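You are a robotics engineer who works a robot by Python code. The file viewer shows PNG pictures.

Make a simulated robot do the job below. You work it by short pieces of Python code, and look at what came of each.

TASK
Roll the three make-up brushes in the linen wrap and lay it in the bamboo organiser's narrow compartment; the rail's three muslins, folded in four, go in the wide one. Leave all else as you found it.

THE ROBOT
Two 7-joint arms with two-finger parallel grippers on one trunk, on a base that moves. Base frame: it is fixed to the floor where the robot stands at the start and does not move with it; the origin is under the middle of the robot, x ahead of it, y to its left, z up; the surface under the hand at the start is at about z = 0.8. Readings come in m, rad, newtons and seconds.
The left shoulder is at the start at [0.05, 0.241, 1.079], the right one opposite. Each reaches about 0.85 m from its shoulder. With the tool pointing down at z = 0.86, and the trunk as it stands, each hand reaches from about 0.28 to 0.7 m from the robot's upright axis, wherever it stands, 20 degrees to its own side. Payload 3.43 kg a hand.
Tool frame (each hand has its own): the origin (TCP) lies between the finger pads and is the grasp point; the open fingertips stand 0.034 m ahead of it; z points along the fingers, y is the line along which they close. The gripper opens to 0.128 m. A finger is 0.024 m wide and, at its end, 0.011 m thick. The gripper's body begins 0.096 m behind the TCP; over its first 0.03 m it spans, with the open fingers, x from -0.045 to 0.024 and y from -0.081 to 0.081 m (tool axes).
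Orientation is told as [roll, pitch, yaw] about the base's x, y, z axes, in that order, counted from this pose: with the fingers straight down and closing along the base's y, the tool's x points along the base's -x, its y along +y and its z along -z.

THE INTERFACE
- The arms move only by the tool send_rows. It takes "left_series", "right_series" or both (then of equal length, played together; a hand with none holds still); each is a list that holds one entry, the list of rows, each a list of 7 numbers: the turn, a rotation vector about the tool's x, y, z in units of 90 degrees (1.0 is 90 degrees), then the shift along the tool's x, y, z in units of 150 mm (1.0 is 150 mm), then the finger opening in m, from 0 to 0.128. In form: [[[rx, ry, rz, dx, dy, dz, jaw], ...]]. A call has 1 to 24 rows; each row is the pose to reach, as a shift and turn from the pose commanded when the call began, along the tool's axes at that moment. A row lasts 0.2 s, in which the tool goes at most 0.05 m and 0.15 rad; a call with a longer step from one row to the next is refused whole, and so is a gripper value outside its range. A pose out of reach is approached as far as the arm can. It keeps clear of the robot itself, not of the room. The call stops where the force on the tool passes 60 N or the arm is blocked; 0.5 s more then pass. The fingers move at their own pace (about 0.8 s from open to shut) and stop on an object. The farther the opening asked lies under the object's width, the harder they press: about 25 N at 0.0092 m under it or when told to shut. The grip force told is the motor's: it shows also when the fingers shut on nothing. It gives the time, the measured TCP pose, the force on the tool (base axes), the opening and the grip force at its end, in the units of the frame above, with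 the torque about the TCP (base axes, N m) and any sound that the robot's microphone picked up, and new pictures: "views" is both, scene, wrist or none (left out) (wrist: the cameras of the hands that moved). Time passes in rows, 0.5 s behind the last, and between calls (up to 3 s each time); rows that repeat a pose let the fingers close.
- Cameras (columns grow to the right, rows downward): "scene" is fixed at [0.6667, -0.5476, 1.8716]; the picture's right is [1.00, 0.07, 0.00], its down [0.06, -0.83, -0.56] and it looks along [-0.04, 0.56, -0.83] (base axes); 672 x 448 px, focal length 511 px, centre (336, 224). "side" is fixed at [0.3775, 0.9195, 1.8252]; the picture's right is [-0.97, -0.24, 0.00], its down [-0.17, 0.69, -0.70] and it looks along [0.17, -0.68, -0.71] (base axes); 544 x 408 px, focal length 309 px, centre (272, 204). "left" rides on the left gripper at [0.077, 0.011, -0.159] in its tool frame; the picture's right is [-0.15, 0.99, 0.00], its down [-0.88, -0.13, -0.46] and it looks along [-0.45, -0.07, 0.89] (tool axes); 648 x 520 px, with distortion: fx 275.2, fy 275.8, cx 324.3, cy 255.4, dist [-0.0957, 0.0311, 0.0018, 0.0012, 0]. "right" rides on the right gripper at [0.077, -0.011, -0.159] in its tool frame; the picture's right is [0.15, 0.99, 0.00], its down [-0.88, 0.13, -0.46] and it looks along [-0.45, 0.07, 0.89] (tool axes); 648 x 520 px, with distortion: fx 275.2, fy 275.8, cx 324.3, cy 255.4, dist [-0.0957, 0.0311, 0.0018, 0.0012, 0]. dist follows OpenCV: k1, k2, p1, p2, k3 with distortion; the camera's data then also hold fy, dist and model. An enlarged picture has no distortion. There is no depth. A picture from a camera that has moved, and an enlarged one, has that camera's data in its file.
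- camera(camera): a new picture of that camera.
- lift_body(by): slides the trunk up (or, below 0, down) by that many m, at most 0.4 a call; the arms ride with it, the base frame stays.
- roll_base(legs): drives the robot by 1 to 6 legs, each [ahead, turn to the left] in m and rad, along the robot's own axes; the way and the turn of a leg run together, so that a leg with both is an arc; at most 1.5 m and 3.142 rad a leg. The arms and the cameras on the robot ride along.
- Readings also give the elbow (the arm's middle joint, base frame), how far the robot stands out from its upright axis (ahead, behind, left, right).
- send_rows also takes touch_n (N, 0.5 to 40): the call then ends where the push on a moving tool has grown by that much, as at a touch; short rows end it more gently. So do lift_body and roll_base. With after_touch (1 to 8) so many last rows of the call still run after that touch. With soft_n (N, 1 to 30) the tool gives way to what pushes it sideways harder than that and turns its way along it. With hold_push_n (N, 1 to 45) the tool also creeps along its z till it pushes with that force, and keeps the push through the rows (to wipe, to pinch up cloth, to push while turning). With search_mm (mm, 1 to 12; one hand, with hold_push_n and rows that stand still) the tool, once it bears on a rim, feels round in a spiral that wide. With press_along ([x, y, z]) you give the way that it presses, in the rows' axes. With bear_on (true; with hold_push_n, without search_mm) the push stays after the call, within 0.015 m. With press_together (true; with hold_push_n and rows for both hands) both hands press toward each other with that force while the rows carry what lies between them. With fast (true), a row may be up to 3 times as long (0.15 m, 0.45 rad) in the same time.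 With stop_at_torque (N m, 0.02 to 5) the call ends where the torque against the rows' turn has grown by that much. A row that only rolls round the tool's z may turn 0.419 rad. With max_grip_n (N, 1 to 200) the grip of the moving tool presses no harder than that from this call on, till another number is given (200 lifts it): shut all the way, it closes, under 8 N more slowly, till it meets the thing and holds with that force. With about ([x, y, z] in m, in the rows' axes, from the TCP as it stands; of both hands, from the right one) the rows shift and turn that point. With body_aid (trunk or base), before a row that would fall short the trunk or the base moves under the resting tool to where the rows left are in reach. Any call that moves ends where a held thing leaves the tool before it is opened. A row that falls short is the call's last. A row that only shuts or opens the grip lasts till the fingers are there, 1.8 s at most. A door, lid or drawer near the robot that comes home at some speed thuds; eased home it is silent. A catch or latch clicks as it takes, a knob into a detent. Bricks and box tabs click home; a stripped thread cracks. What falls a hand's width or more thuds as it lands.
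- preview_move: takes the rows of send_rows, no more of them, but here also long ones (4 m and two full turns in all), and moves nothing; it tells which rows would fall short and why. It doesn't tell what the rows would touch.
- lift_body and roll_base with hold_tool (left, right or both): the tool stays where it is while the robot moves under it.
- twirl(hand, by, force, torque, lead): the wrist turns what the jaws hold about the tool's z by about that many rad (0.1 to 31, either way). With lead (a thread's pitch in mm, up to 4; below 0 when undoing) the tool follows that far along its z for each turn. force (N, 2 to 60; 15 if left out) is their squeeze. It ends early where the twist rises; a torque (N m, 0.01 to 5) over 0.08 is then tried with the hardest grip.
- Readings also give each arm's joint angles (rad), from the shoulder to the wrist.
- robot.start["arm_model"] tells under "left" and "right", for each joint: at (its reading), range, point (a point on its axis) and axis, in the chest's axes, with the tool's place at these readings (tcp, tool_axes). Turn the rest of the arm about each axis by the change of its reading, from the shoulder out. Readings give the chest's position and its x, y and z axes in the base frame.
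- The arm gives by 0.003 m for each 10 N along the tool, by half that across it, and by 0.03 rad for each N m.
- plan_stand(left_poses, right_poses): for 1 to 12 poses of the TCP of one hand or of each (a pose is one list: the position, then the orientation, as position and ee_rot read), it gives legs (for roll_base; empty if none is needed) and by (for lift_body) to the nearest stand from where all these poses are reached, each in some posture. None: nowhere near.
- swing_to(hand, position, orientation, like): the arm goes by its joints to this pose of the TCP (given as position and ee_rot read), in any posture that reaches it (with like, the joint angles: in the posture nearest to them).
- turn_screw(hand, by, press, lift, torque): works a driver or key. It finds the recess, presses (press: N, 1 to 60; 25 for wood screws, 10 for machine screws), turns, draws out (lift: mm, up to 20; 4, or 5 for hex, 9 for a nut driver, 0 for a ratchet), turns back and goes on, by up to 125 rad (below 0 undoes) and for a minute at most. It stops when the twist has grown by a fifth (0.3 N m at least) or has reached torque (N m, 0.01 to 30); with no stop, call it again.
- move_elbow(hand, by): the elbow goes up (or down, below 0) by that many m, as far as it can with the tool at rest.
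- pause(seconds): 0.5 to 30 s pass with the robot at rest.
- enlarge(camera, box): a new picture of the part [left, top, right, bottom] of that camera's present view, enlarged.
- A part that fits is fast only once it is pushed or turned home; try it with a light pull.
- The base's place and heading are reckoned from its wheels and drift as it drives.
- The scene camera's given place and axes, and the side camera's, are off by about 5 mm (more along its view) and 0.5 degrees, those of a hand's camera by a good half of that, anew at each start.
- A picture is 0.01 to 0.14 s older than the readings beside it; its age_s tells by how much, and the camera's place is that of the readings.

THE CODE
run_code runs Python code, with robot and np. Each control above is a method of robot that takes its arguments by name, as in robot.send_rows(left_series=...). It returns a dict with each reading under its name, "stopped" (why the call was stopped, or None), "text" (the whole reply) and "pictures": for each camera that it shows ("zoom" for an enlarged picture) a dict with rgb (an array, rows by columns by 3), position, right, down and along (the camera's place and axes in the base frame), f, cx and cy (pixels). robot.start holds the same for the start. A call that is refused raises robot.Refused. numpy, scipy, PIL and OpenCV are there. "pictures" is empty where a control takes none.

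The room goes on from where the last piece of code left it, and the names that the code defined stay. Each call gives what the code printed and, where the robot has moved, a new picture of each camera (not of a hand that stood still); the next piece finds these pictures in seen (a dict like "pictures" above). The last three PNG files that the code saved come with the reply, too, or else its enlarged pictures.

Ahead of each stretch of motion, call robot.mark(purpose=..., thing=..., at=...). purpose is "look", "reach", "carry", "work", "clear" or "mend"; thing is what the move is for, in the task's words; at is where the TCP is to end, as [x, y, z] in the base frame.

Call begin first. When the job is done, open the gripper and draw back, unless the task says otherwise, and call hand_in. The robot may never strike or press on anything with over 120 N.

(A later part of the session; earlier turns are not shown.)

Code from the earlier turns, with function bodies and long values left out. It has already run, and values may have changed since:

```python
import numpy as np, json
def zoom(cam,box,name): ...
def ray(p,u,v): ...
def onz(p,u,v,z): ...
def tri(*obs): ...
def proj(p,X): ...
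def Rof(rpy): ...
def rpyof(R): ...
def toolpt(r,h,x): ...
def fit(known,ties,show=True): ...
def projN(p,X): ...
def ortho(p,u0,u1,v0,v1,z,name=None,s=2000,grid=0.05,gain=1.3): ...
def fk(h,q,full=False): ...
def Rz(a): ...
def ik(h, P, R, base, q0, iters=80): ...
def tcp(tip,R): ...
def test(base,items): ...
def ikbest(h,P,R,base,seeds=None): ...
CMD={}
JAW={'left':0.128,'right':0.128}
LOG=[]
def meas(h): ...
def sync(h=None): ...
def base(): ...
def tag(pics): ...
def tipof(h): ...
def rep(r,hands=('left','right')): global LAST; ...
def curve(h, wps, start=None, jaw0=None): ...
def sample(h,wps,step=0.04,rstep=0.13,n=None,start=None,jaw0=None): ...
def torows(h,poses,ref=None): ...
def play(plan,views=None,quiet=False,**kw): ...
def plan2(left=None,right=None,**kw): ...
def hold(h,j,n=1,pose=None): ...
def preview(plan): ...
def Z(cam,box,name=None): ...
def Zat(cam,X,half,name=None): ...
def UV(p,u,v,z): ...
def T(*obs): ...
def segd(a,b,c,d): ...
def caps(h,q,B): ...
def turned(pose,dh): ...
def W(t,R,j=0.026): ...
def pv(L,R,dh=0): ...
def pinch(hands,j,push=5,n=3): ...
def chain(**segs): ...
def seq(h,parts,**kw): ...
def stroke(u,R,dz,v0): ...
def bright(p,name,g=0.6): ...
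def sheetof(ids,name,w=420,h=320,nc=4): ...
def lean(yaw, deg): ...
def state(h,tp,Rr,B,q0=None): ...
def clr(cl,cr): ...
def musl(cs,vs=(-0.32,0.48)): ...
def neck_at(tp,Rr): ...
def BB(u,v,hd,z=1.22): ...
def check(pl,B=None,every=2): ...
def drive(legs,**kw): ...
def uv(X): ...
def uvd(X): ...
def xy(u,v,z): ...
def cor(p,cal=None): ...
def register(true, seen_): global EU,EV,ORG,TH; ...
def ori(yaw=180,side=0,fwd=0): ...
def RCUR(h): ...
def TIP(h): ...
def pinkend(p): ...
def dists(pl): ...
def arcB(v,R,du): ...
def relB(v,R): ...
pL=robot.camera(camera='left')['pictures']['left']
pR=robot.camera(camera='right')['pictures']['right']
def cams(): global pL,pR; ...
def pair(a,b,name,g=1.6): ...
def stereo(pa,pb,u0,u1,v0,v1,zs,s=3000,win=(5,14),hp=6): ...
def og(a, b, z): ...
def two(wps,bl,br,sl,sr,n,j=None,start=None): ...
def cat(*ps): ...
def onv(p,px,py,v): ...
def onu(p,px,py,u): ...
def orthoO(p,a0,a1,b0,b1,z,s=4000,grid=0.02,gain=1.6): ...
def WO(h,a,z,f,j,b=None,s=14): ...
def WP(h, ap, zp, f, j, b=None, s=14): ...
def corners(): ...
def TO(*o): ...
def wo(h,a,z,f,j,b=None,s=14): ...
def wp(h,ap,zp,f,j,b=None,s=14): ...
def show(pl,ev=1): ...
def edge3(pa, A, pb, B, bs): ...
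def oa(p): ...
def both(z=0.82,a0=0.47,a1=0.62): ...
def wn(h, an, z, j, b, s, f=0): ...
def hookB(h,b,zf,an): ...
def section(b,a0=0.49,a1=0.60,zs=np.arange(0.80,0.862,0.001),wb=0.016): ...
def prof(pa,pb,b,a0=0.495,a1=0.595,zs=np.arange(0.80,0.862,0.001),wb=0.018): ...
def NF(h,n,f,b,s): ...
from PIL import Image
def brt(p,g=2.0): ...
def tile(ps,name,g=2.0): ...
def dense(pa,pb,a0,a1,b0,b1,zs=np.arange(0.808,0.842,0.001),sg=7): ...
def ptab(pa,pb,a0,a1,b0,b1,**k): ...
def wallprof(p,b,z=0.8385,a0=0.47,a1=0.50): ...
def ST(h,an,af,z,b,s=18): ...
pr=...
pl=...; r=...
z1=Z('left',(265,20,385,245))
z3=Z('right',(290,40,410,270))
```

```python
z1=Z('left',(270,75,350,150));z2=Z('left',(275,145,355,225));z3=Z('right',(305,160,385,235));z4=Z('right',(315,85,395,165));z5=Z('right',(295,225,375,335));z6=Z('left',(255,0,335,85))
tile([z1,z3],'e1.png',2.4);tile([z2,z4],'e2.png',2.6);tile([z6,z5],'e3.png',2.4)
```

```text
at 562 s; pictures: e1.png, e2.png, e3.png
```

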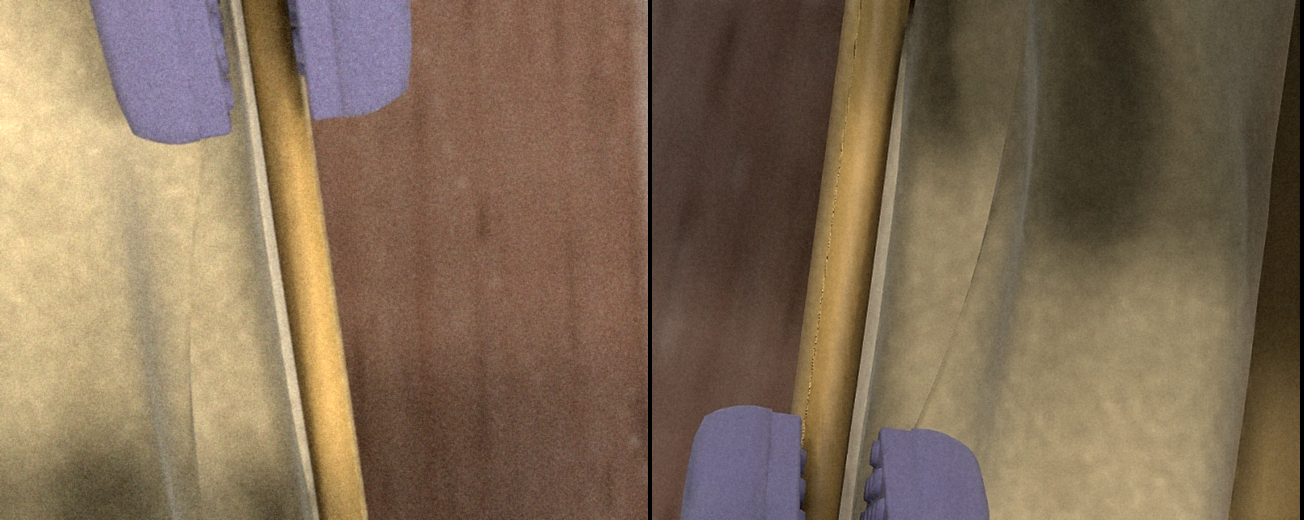

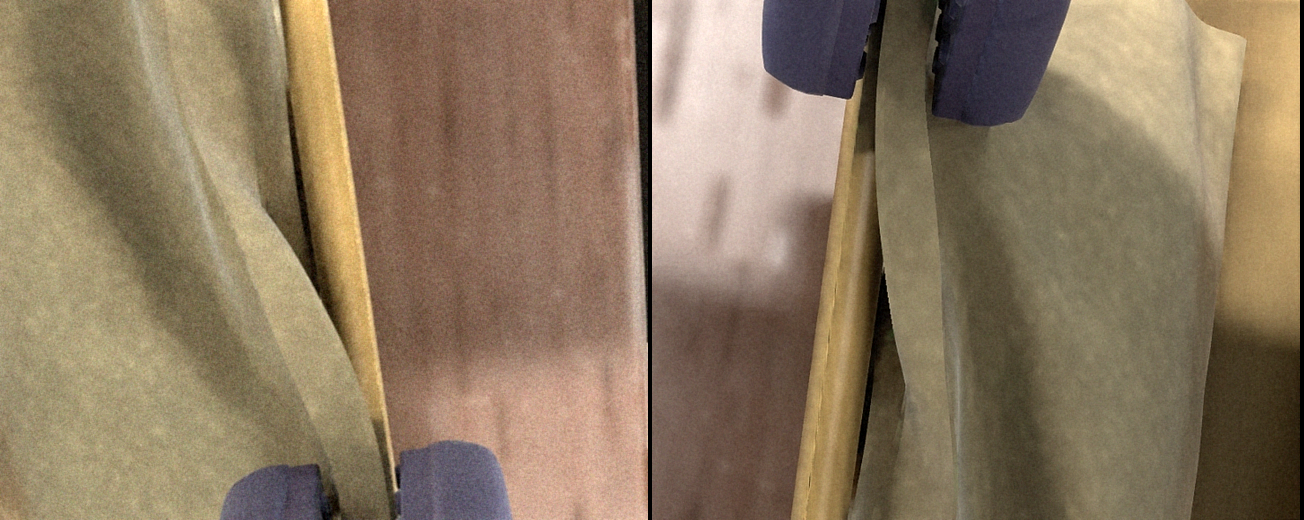

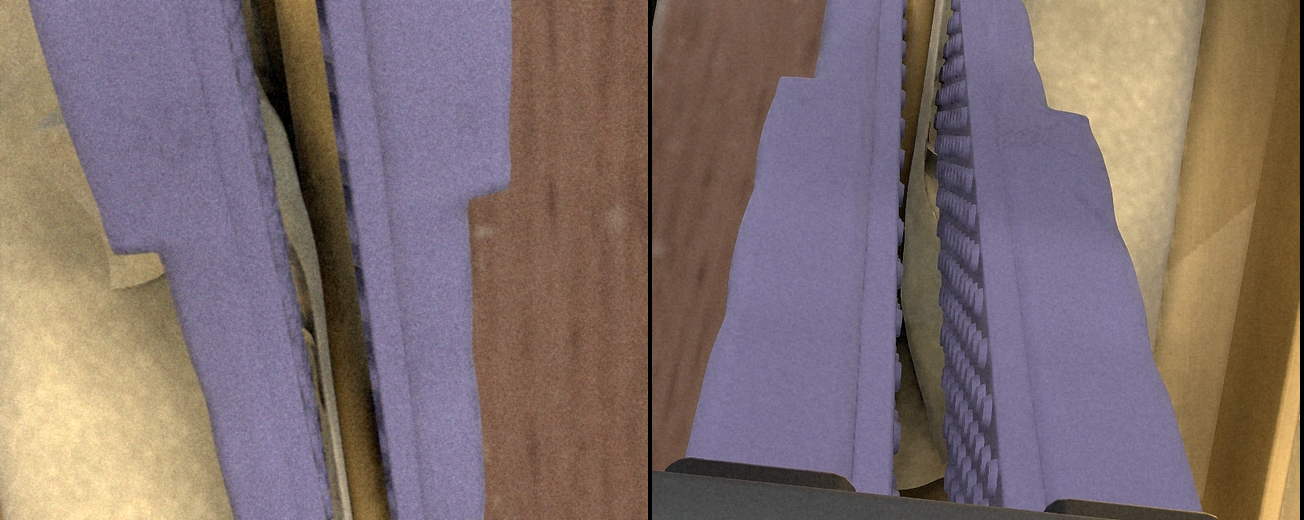

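```python
bl,br=0.060,-0.043
pll=sample('left',[wo('left',0.4845,0.850,0,0.015,0.085,18),wo('left',0.490,0.859,0,0.014,0.078,19),wo('left',0.506,0.859,0,0.006,0.066,20),wo('left',0.514,0.848,0,0.0,bl,20)],n=7)
pr=sample('right',[wo('right',0.4845,0.850,0,0.015,-0.024,18),wo('right',0.490,0.859,0,0.014,-0.029,19),wo('right',0.506,0.859,0,0.006,-0.038,20),wo('right',0.514,0.848,0,0.0,br,20)],n=7)
pl={'left':hold('left',0.015,1)+pll,'right':hold('right',0.015,1)+pr};show(pl);check(pl,every=1)
robot.mark(purpose='reach',thing='linen wrap',at=[float(x) for x in pr[-1][0]])
r=play(pl);cams()
z1=Z('left',(235,0,395,280));z3=Z('right',(260,30,420,310));tile([z1,z3],'e1.png');both(0.825,0.46,0.58)
```

```text
left (0.484 0.086 0.839|0.015) (0.484 0.086 0.845|0.012) (0.486 0.083 0.855|0.015) (0.491 0.077 0.859|0.013) (0.499 0.071 0.859|0.009) (0.507 0.065 0.859|0.005) (0.512 0.061 0.852|0.001) (0.514 0.060 0.848|0.000)
right (0.484 -0.023 0.840|0.015) (0.484 -0.023 0.846|0.012) (0.486 -0.025 0.855|0.015) (0.491 -0.030 0.859|0.013) (0.500 -0.035 0.859|0.009) (0.508 -0.039 0.859|0.005) (0.513 -0.042 0.851|0.001) (0.514 -0.043 0.848|0.000)
N 8 clr 0.030 musl 0.181 0.173 err 0.000 0.000 margin 0.24 0.40 {'left': [1.11, 0.88, -1.48, 2.15, -1.84, 1.18, -0.28], 'right': [1.22, 0.58, -1.6, 2.04, -1.91, 1.16, -0.15]}
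t 564.1 stopped None
  left tip [ 0.5082 -0.0126  0.8487] rot [  1.4  20.  100.1] F [1.0, 0.8, 1.4] w 0.0 g 19.6 q [ 1.23  0.89 -1.61  2.15 -1.81  1.11 -0.26]
  right tip [ 0.5164 -0.1159  0.8474] rot [  1.3  19.8 -79.6] F [0.1, -1.0, -0.8] w 0.0 g 19.6 q [ 1.32  0.58 -1.7   2.04 -1.86  1.08 -0.13]
   ["left joints allow a turn about the tool's z of: [2.793, -3.316]", "right joints allow a turn about the tool's z of: [3.665, -2.967]"]
at 564 s; pictures: scene, right, left, side, e1.png, b.png
```

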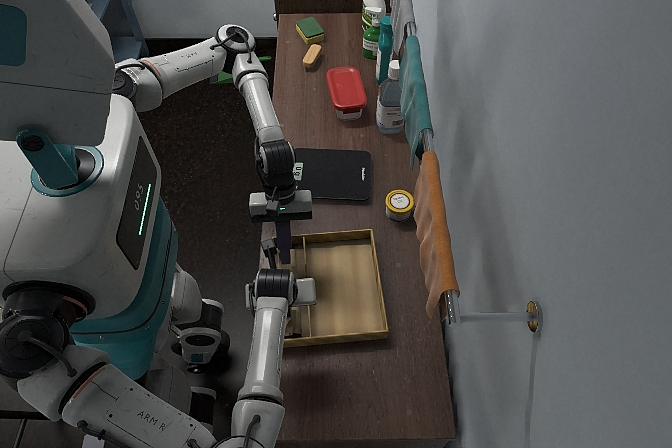

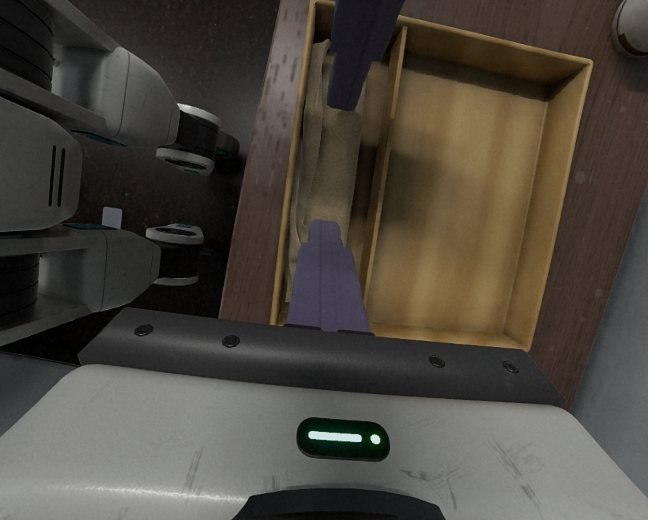

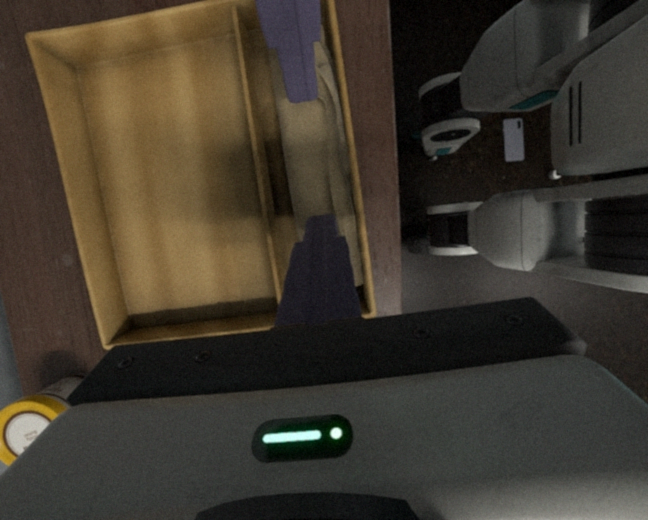

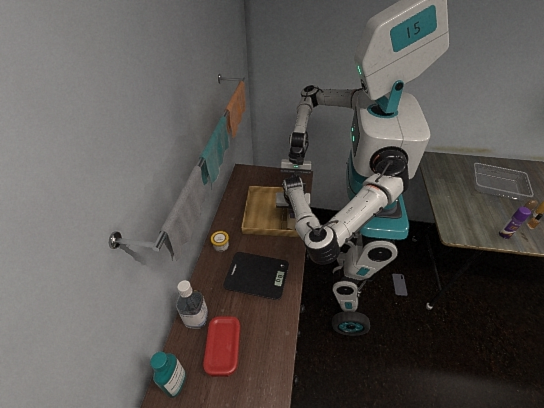

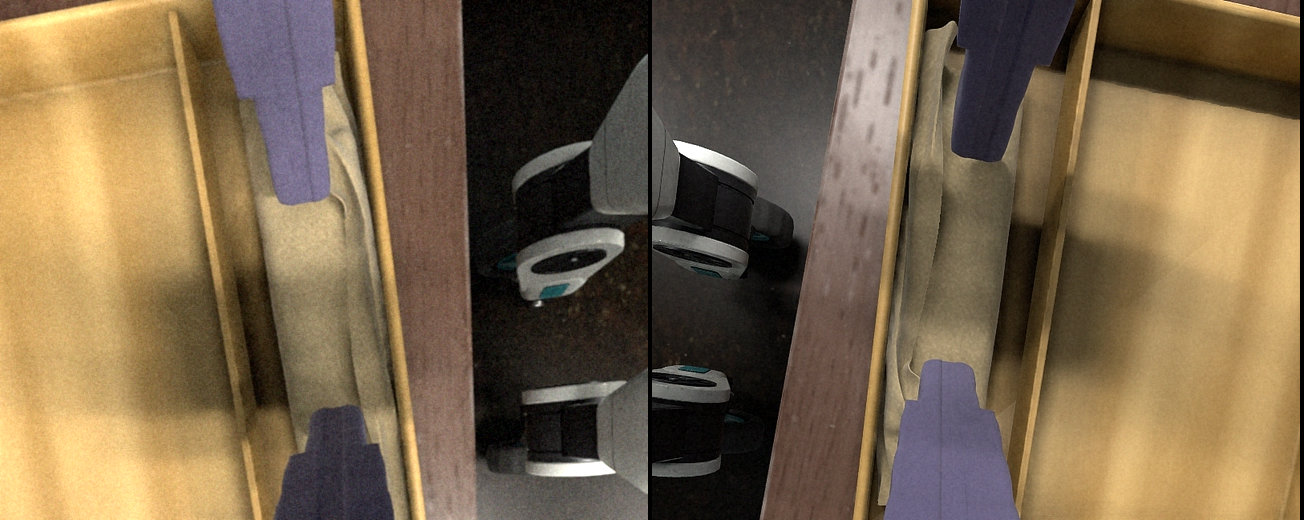

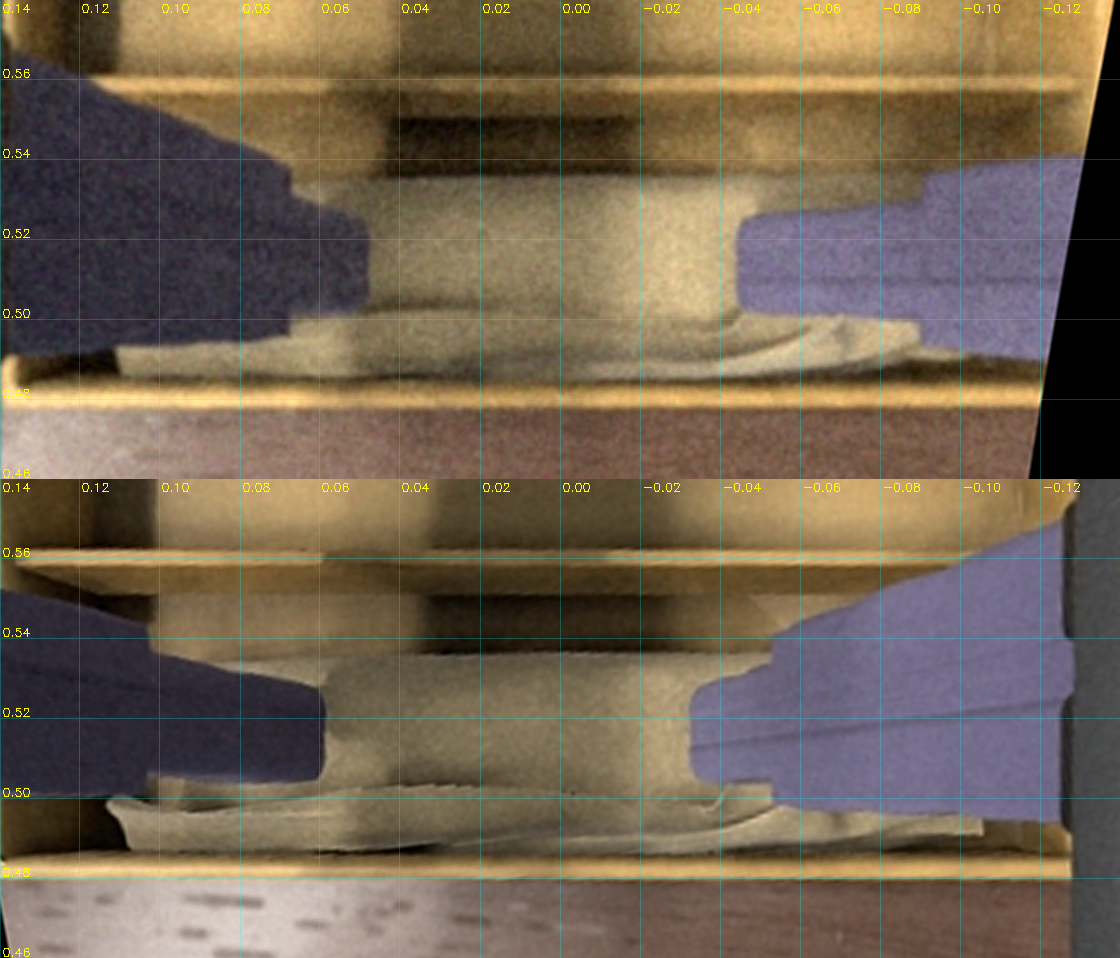

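```python
bl,br=0.066,-0.036;S=20
pl={'left':sample('left',[wo('left',0.518,0.836,2,0.0,0.065,S),wo('left',0.517,0.824,3,0.0,bl,S)],n=4),'right':sample('right',[wo('right',0.518,0.838,2,0.0,-0.037,S),wo('right',0.517,0.828,3,0.0,br,S)],n=4)}
check(pl,every=1)
robot.mark(purpose='work',thing='linen wrap',at=[float(x) for x in WO('right',0.539,0.824,3,0.0,br,S)[0]])
r=play(pl)
r=play({h:hold(h,0.0,4) for h in ('left','right')},hold_push_n=4.5)
for h in ('left','right'):
    P,R=meas(h);print(h,np.round(oa(uv(P+0.034*R[:,2])),4))
cams()
z1=Z('left',(235,0,395,280));z3=Z('right',(260,30,420,310));tile([z1,z3],'e1.png');both(0.82,0.46,0.58)
```

```text
N 4 clr 0.038 musl 0.184 0.176 err 0.000 0.000 margin 0.36 0.47 {'left': [1.01, 0.9, -1.46, 2.15, -1.96, 1.14, -0.28], 'right': [1.17, 0.56, -1.62, 2.04, -2.04, 1.15, -0.1]}
t 565.3 stopped None
  left tip [ 0.5106 -0.0068  0.8245] rot [-1.6 20.3 99.8] F [1.0, -1.0, 2.5] w 0.0 g 18.9 q [ 1.17  0.91 -1.64  2.16 -1.94  1.04 -0.24]
  right tip [ 0.5181 -0.1086  0.8274] rot [  4.3  19.5 -79.6] F [1.2, -0.5, -0.8] w 0.0 g 19.9 q [ 1.28  0.55 -1.74  2.04 -2.    1.06 -0.06]
   ["left joints allow a turn about the tool's z of: [3.142, -3.316]", "right joints allow a turn about the tool's z of: [3.84, -3.491]"]
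t 566.7 stopped None
  left tip [ 0.5101 -0.0073  0.824 ] rot [-1.6 20.3 99.8] F [1.4, -0.5, 4.0] w 0.0 g 19.0 q [ 1.16  0.91 -1.64  2.16 -1.94  1.04 -0.24]
  right tip [ 0.519  -0.107   0.8241] rot [  4.5  19.5 -79.5] F [0.1, -2.2, 3.1] w 0.0 g 19.6 q [ 1.27  0.54 -1.74  2.03 -2.    1.06 -0.06]
   ['left_mean force: [1.28, -0.67, 3.36]', 'right_mean force: [0.84, -1.51, 0.89]', "left joints allow a turn about the tool's z of: [3.142, -3.316]", "right joints allow a turn about the tool's z of: [3.84, -3.491]"]
  resync left [-0.0017 -0.0012 -0.    ]
  resync right [-0.0009  0.001  -0.0038]
left [0.5152 0.0651 0.824 ]
right [ 0.5162 -0.0349  0.8241]
at 567 s; pictures: scene, right, left, side, e1.png, b.png
```

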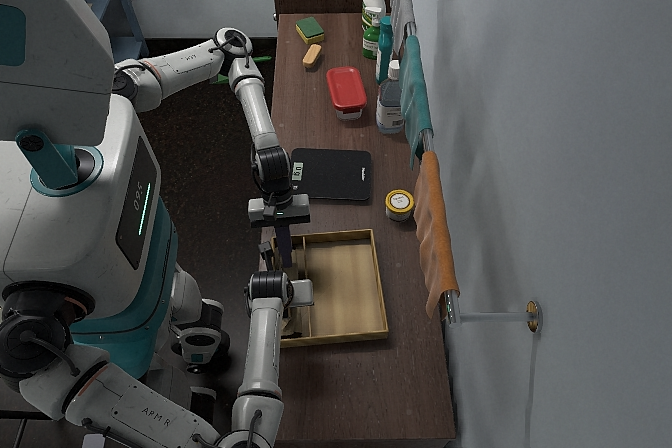

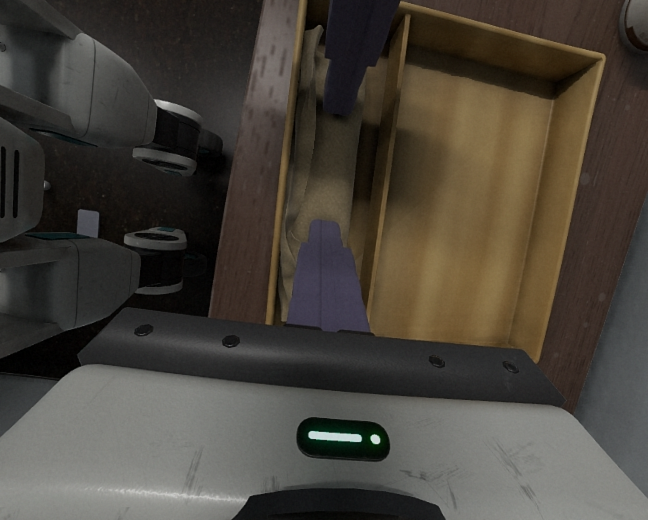

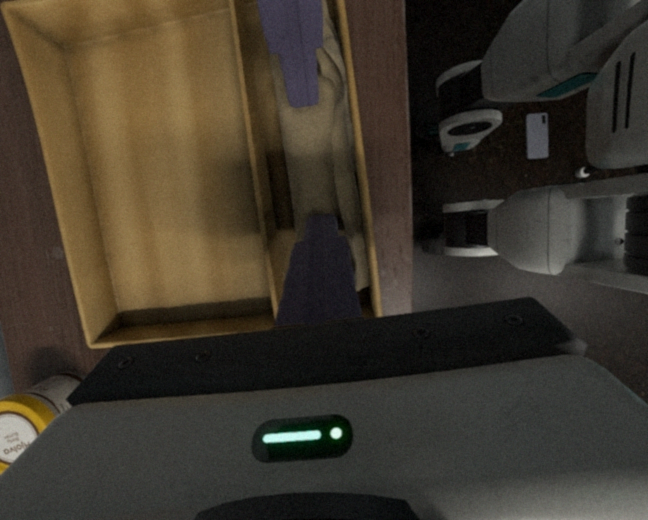

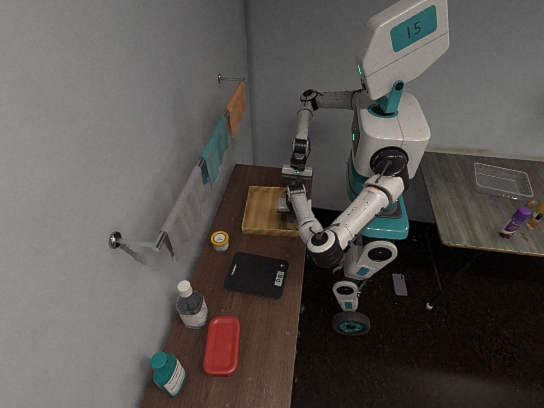

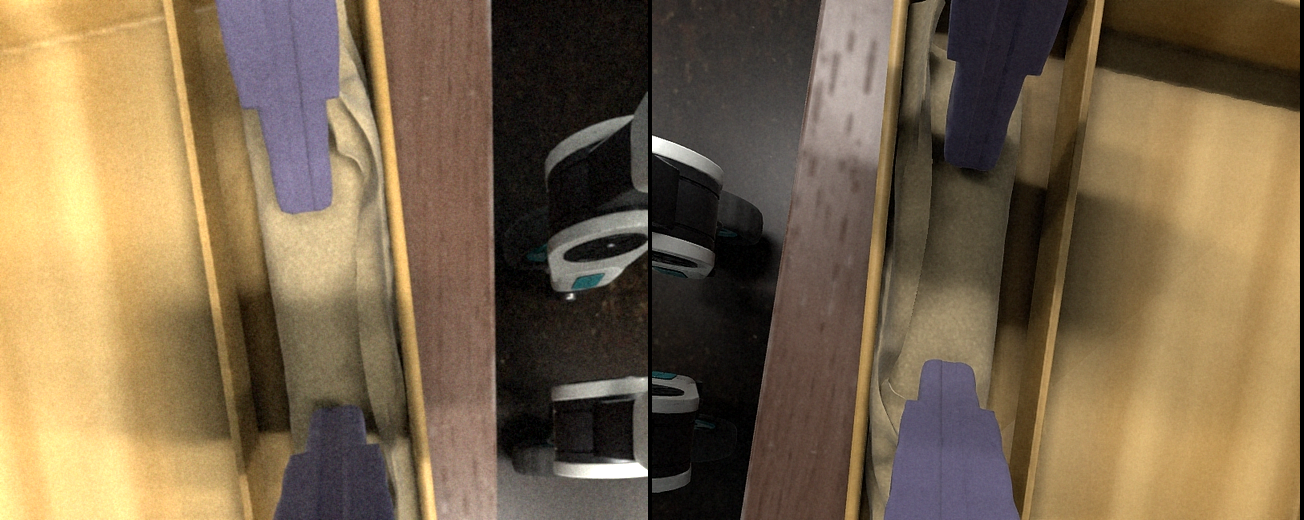

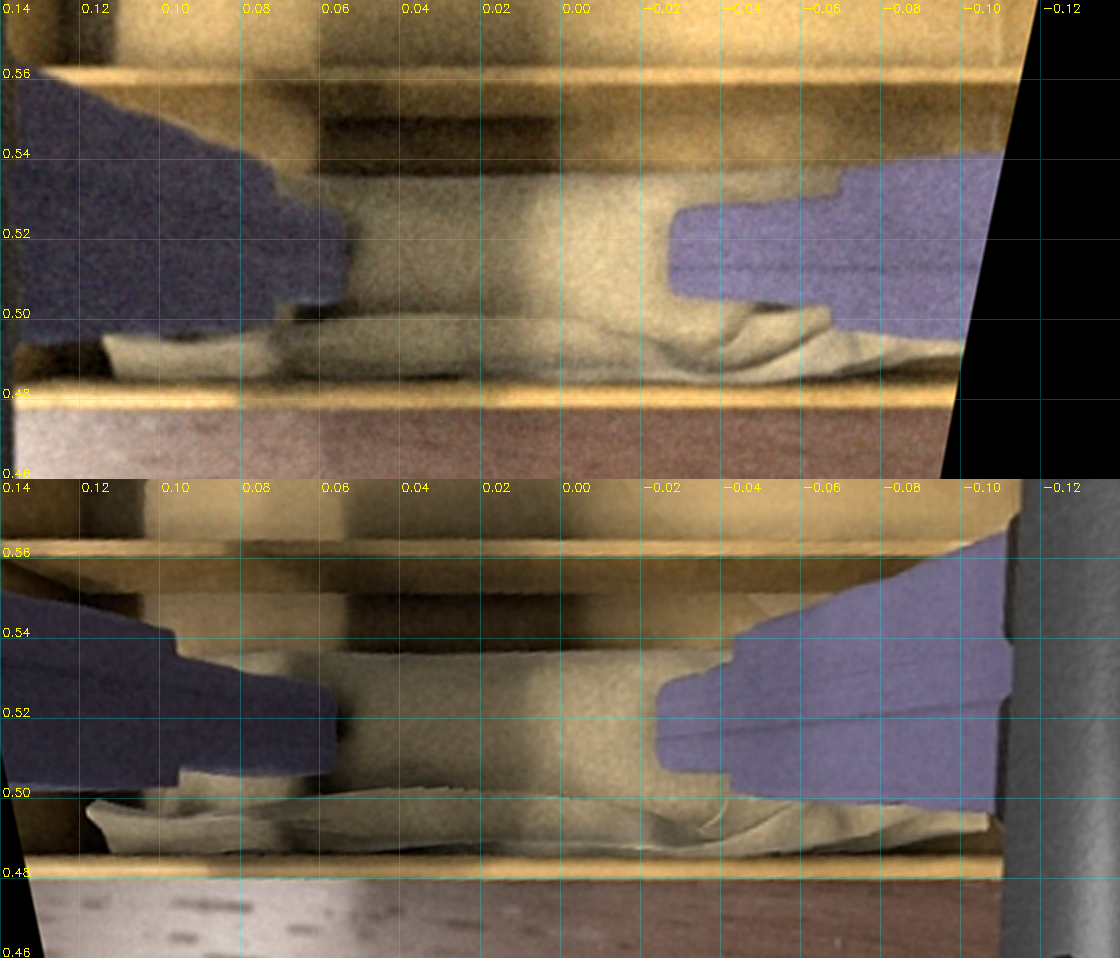

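```python
ea=np.array(xy(*og(0.6,0,0.8)))-np.array(xy(*og(0.5,0,0.8)));ea/=np.linalg.norm(ea)
pl={h:[(CMD[h][0]+ea*d,CMD[h][1],0.0) for d in np.linspace(0,dd,9)[1:]] for h,dd in (('left',0.0245),('right',0.0235))}
r=play(pl,hold_push_n=5)
for h in ('left','right'):
    P,R=meas(h);print(h,np.round(oa(uv(P+0.034*R[:,2])),4))
cams()
z1=Z('left',(255,0,415,280));z3=Z('right',(240,30,400,310));tile([z1,z3],'e1.png');both(0.82,0.46,0.58)
```

```text
t 568.7 stopped None
  left tip [ 0.5342 -0.0052  0.8229] rot [-1.6 20.3 99.8] F [0.6, 0.3, 4.4] w 0.0 g 19.1 q [ 1.18  0.88 -1.62  2.07 -1.88  1.04 -0.31]
  right tip [ 0.5399 -0.1048  0.8224] rot [  4.1  19.4 -79.5] F [-2.7, -2.5, 2.3] w 0.0 g 19.4 q [ 1.28  0.52 -1.72  1.94 -1.94  1.05 -0.14]
   ["left joints allow a turn about the tool's z of: [2.793, -4.014]", "right joints allow a turn about the tool's z of: [3.84, -3.142]"]
  resync left [-0.0003  0.0002 -0.0011]
  resync right [-0.0022  0.0002 -0.0017]
left [0.5394 0.0653 0.8229]
right [ 0.5373 -0.0344  0.8224]
at 569 s; pictures: scene, right, left, side, e1.png, b.png
```

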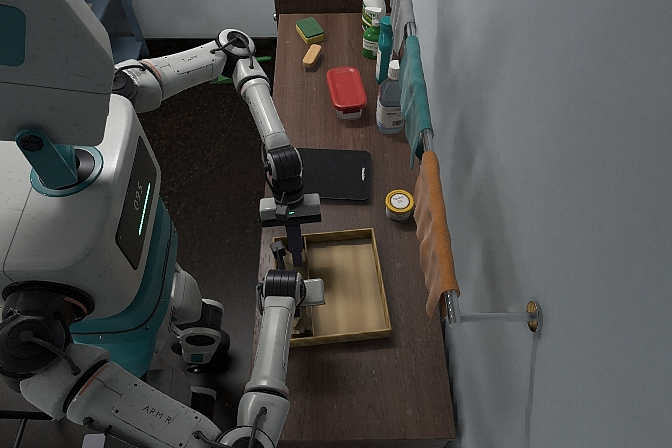

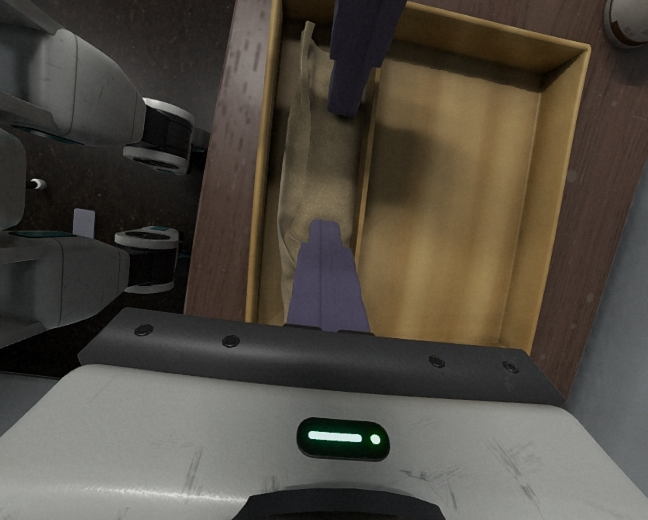

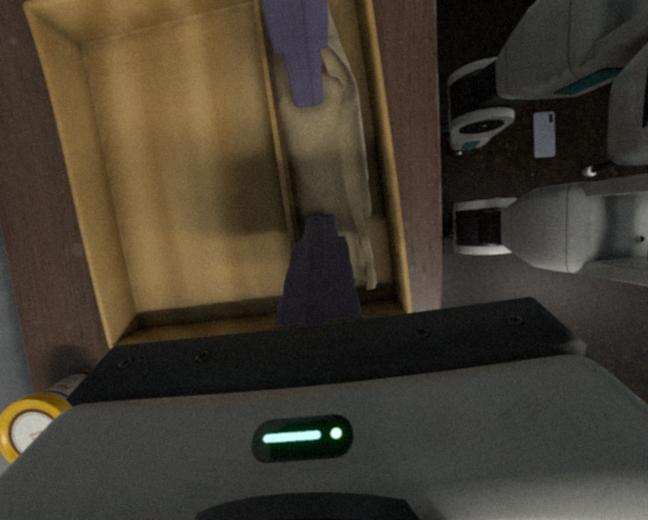

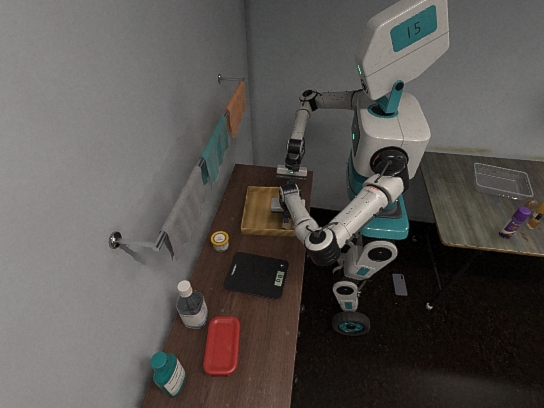

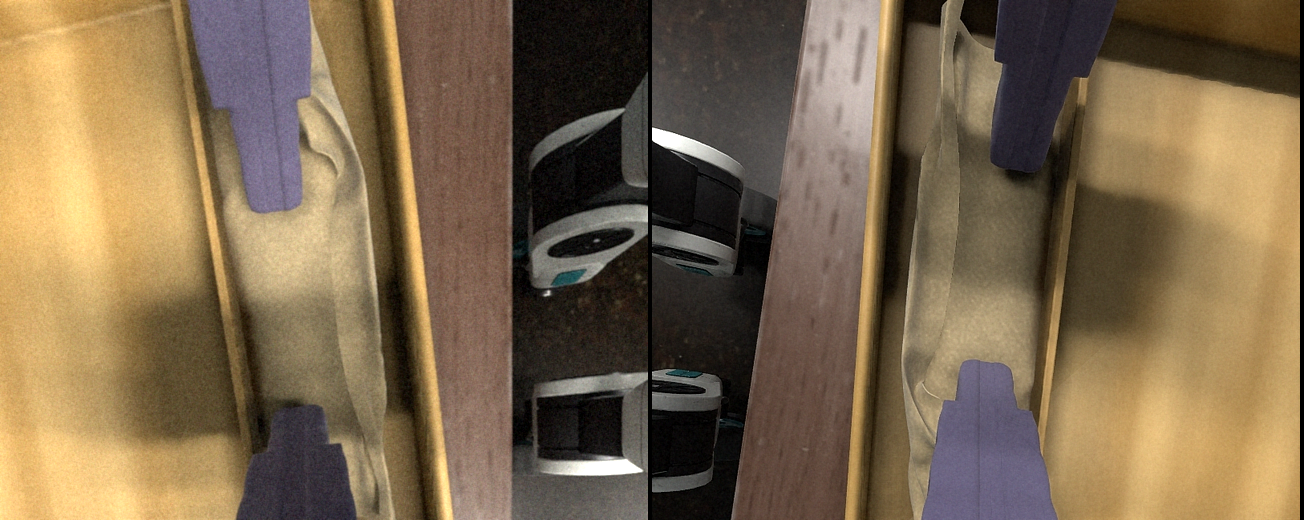

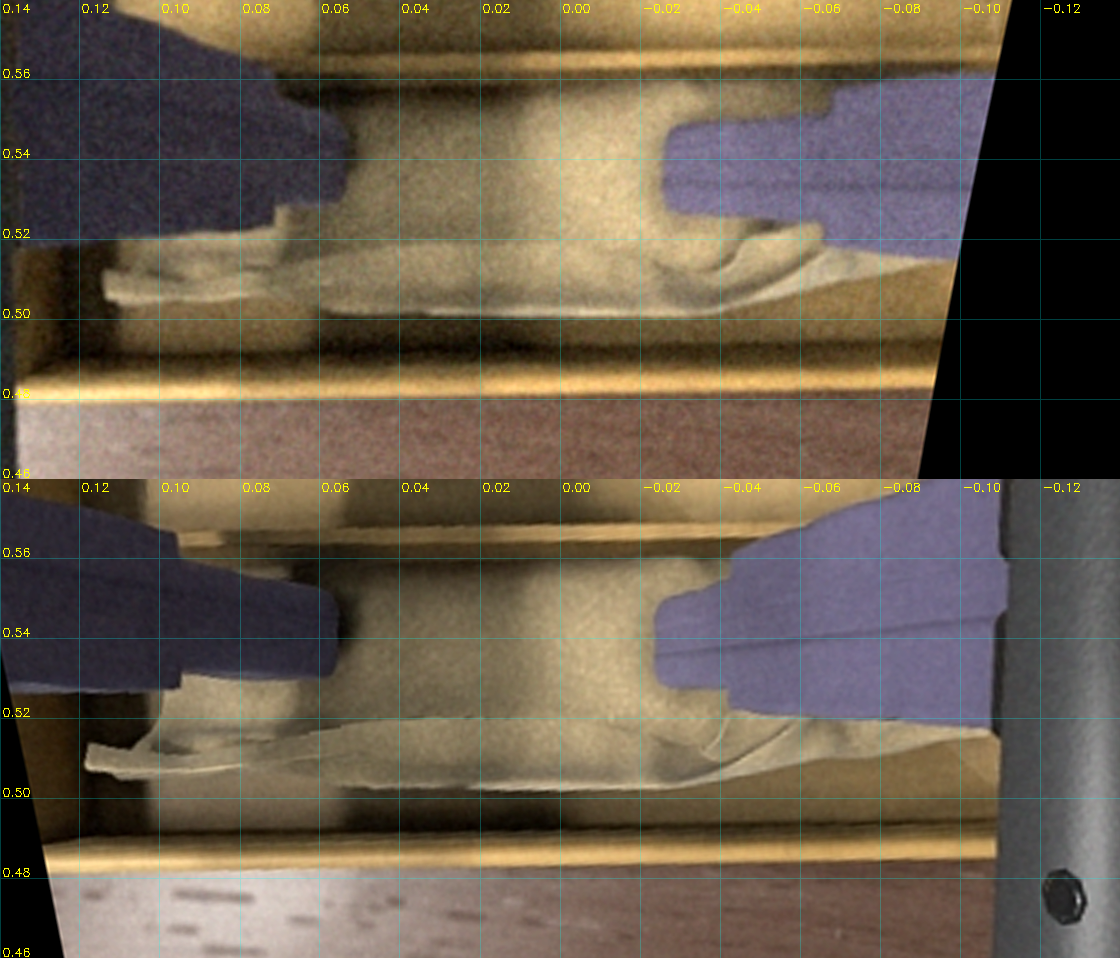

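```python
im=np.vstack([orthoO(p,0.475,0.575,-0.125,0.13,0.837,s=5000,gain=1.9) for p in (pL,pR)]);Image.fromarray(im).save('b.png')
z1=Z('left',(290,20,390,150));z2=Z('left',(310,150,410,300));z3=Z('right',(250,190,350,330));z4=Z('right',(260,10,360,190))
tile([z1,z3],'e1.png',2.3);tile([z2,z4],'e2.png',2.5)
```

```text
at 569 s; pictures: b.png, e1.png, e2.png
```

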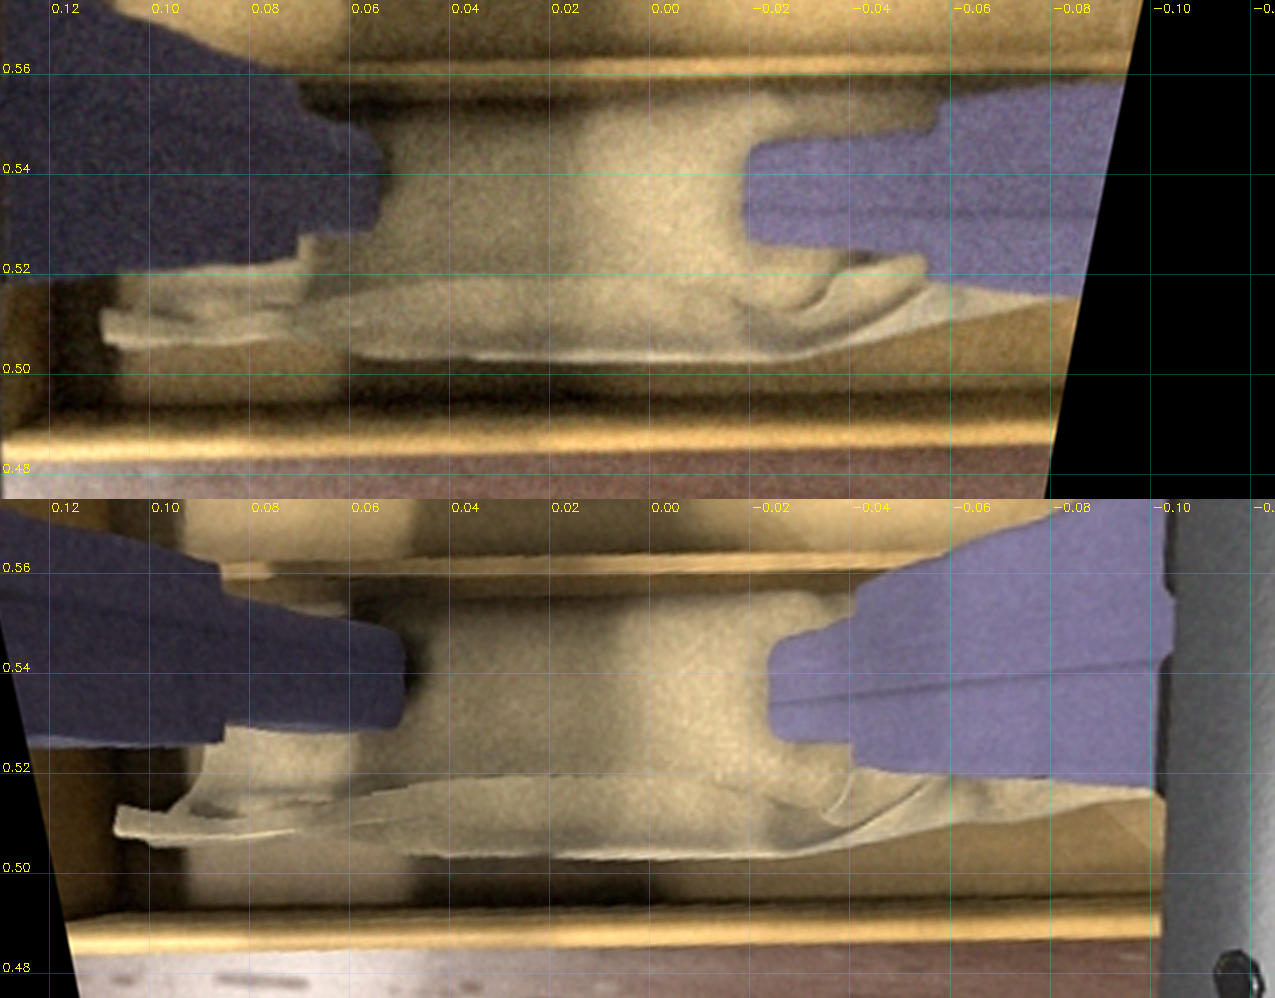

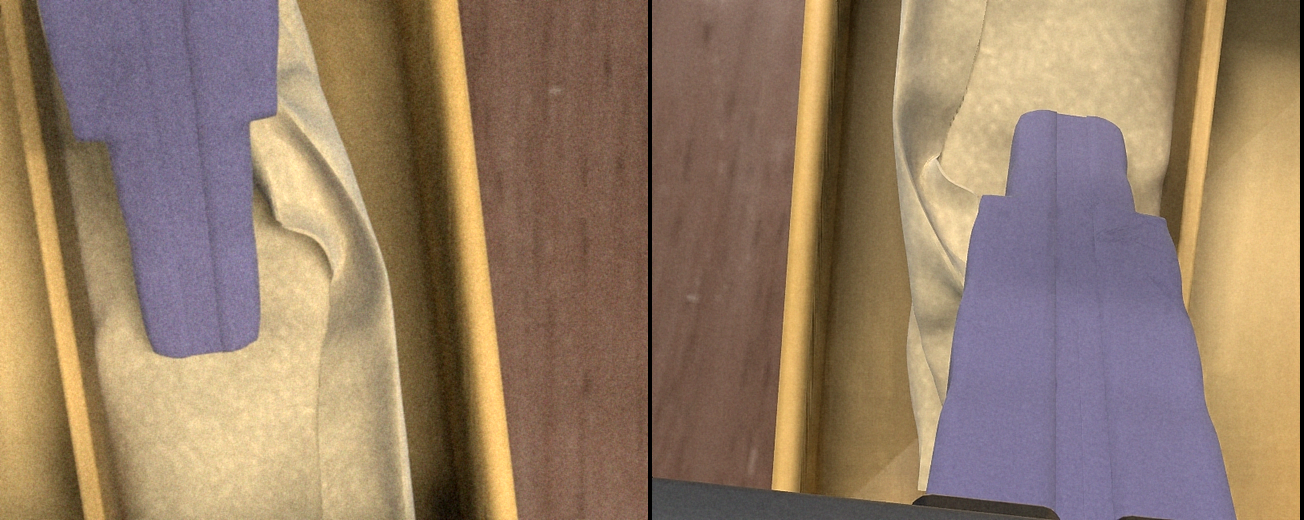

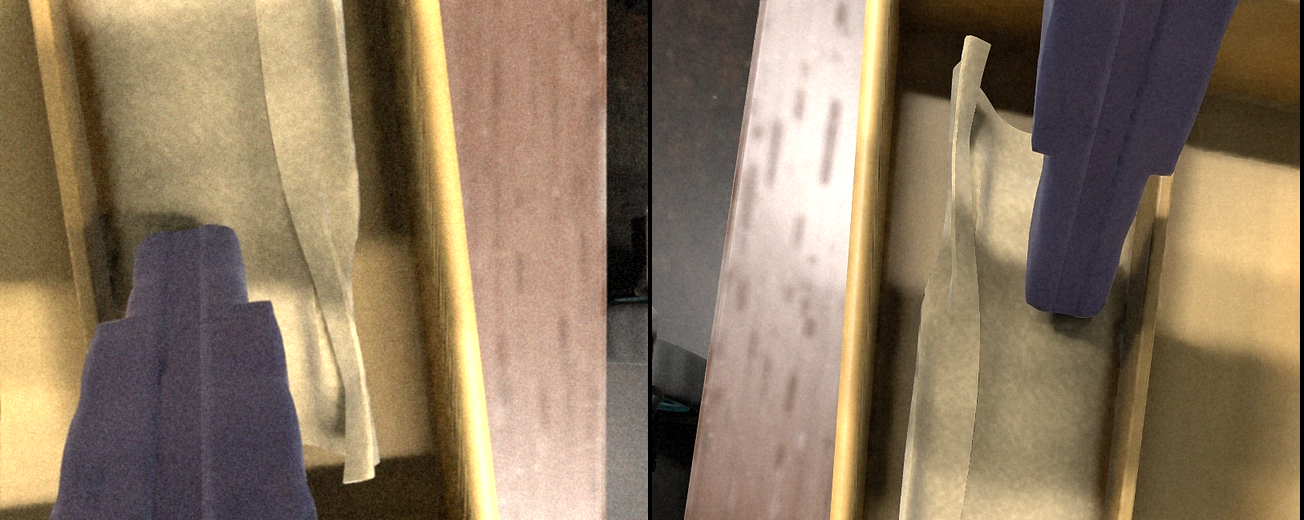

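```python
J=0.060
def tuck(h,b0,b1,zt,an):
    w=[wn(h,0.541,0.836,0.002,b0,20),wn(h,0.544,0.845,0.022,(b0+b1)/2,19),wn(h,0.547,0.845,0.045,b1,18),wn(h,0.547,zt+0.004,J,b1,18)]
    p=sample(h,w,n=7)
    for a,z in [(0.543,zt),(0.535,zt),(0.527,zt),(0.519,zt-0.0005),(an+0.001,zt-0.003),(an,0.817),(an,0.8135),(an+0.0015,0.812)]:
        p.append(W(*wn(h,a,z,J,b1,18)))
    return p
pl={'left':tuck('left',0.065,0.055,0.8255,0.5105),'right':tuck('right',-0.035,-0.056,0.8295,0.512)}
check(pl,every=1)
for h in pl:
  print(h,' '.join(str((np.round(oa(uv(P+0.034*R[:,2]+R[:,1]*j/2))[::2],3).tolist(),np.round(oa(uv(P+0.034*R[:,2]-R[:,1]*j/2))[0],3))) for P,R,j in pl[h]))
```

```text
N 15 clr 0.032 musl 0.125 0.117 err 0.000 0.000 margin 0.46 0.58 {'left': [1.09, 0.79, -1.52, 1.98, -1.87, 1.16, -0.34], 'right': [1.17, 0.56, -1.6, 1.89, -1.91, 1.14, -0.28]}
left ([0.54, 0.829], np.float64(0.54)) ([0.541, 0.838], np.float64(0.545)) ([0.543, 0.844], np.float64(0.559)) ([0.546, 0.845], np.float64(0.577)) ([0.548, 0.845], np.float64(0.596)) ([0.548, 0.835], np.float64(0.605)) ([0.547, 0.83], np.float64(0.607)) ([0.543, 0.826], np.float64(0.603)) ([0.535, 0.826], np.float64(0.595)) ([0.527, 0.826], np.float64(0.587)) ([0.519, 0.826], np.float64(0.579)) ([0.511, 0.823], np.float64(0.572)) ([0.51, 0.818], np.float64(0.57)) ([0.51, 0.814], np.float64(0.57)) ([0.512, 0.813], np.float64(0.572))
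right ([0.539, 0.829], np.float64(0.538)) ([0.547, 0.838], np.float64(0.541)) ([0.559, 0.844], np.float64(0.543)) ([0.574, 0.845], np.float64(0.545)) ([0.59, 0.846], np.float64(0.547)) ([0.604, 0.838], np.float64(0.547)) ([0.607, 0.834], np.float64(0.547)) ([0.603, 0.83], np.float64(0.543)) ([0.595, 0.83], np.float64(0.535)) ([0.587, 0.83], np.float64(0.527)) ([0.579, 0.83], np.float64(0.519)) ([0.573, 0.827], np.float64(0.513)) ([0.572, 0.818], np.float64(0.512)) ([0.572, 0.814], np.float64(0.512)) ([0.574, 0.813], np.float64(0.514))
at 569 s; pictures: none, as the robot has not moved
```

```python
def tuck(h,b0,b1,zt,an):
    p=[W(*wn(h,0.539,0.831,0.0,b0,20)),W(*wn(h,0.540,0.842,0.012,b0*.7+b1*.3,19.5)),W(*wn(h,0.541,0.846,0.036,b0*.3+b1*.7,18.7)),W(*wn(h,0.543,0.846,J,b1,18)),W(*wn(h,0.545,0.843,J,b1,18)),W(*wn(h,0.546,zt+0.006,J,b1,18))]
    for a,z in [(0.543,zt),(0.535,zt),(0.527,zt),(0.519,zt-0.0005),(an+0.001,zt-0.003),(an,0.817),(an,0.8135),(an+0.0015,0.812)]:
        p.append(W(*wn(h,a,z,J,b1,18)))
    return p
pl={'left':tuck('left',0.065,0.055,0.8255,0.5105),'right':tuck('right',-0.035,-0.056,0.8295,0.512)}
robot.mark(purpose='work',thing='linen wrap',at=[float(x) for x in pl['right'][-1][0]])
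r=play(pl);cams()
z1=Z('left',(255,0,415,280));z3=Z('right',(240,10,400,320));tile([z1,z3],'e1.png');both(0.815,0.46,0.58)
```

```text
t 572.0 stopped None
  left tip [ 0.538  -0.0164  0.8107] rot [  1.4  18.1 100.2] F [0.7, -0.3, 2.1] w 0.0604 g 0.0 q [ 1.17  0.79 -1.61  1.98 -1.84  1.09 -0.32]
  right tip [ 0.5499 -0.1254  0.8114] rot [  1.7  18.1 -80.3] F [0.4, -1.8, 1.8] w 0.0602 g 0.4 q [ 1.26  0.55 -1.72  1.89 -1.87  1.06 -0.24]
   ["left joints allow a turn about the tool's z of: [2.618, -4.014]", "right joints allow a turn about the tool's z of: [4.014, -2.793]"]
at 572 s; pictures: scene, right, left, side, e1.png, b.png
```

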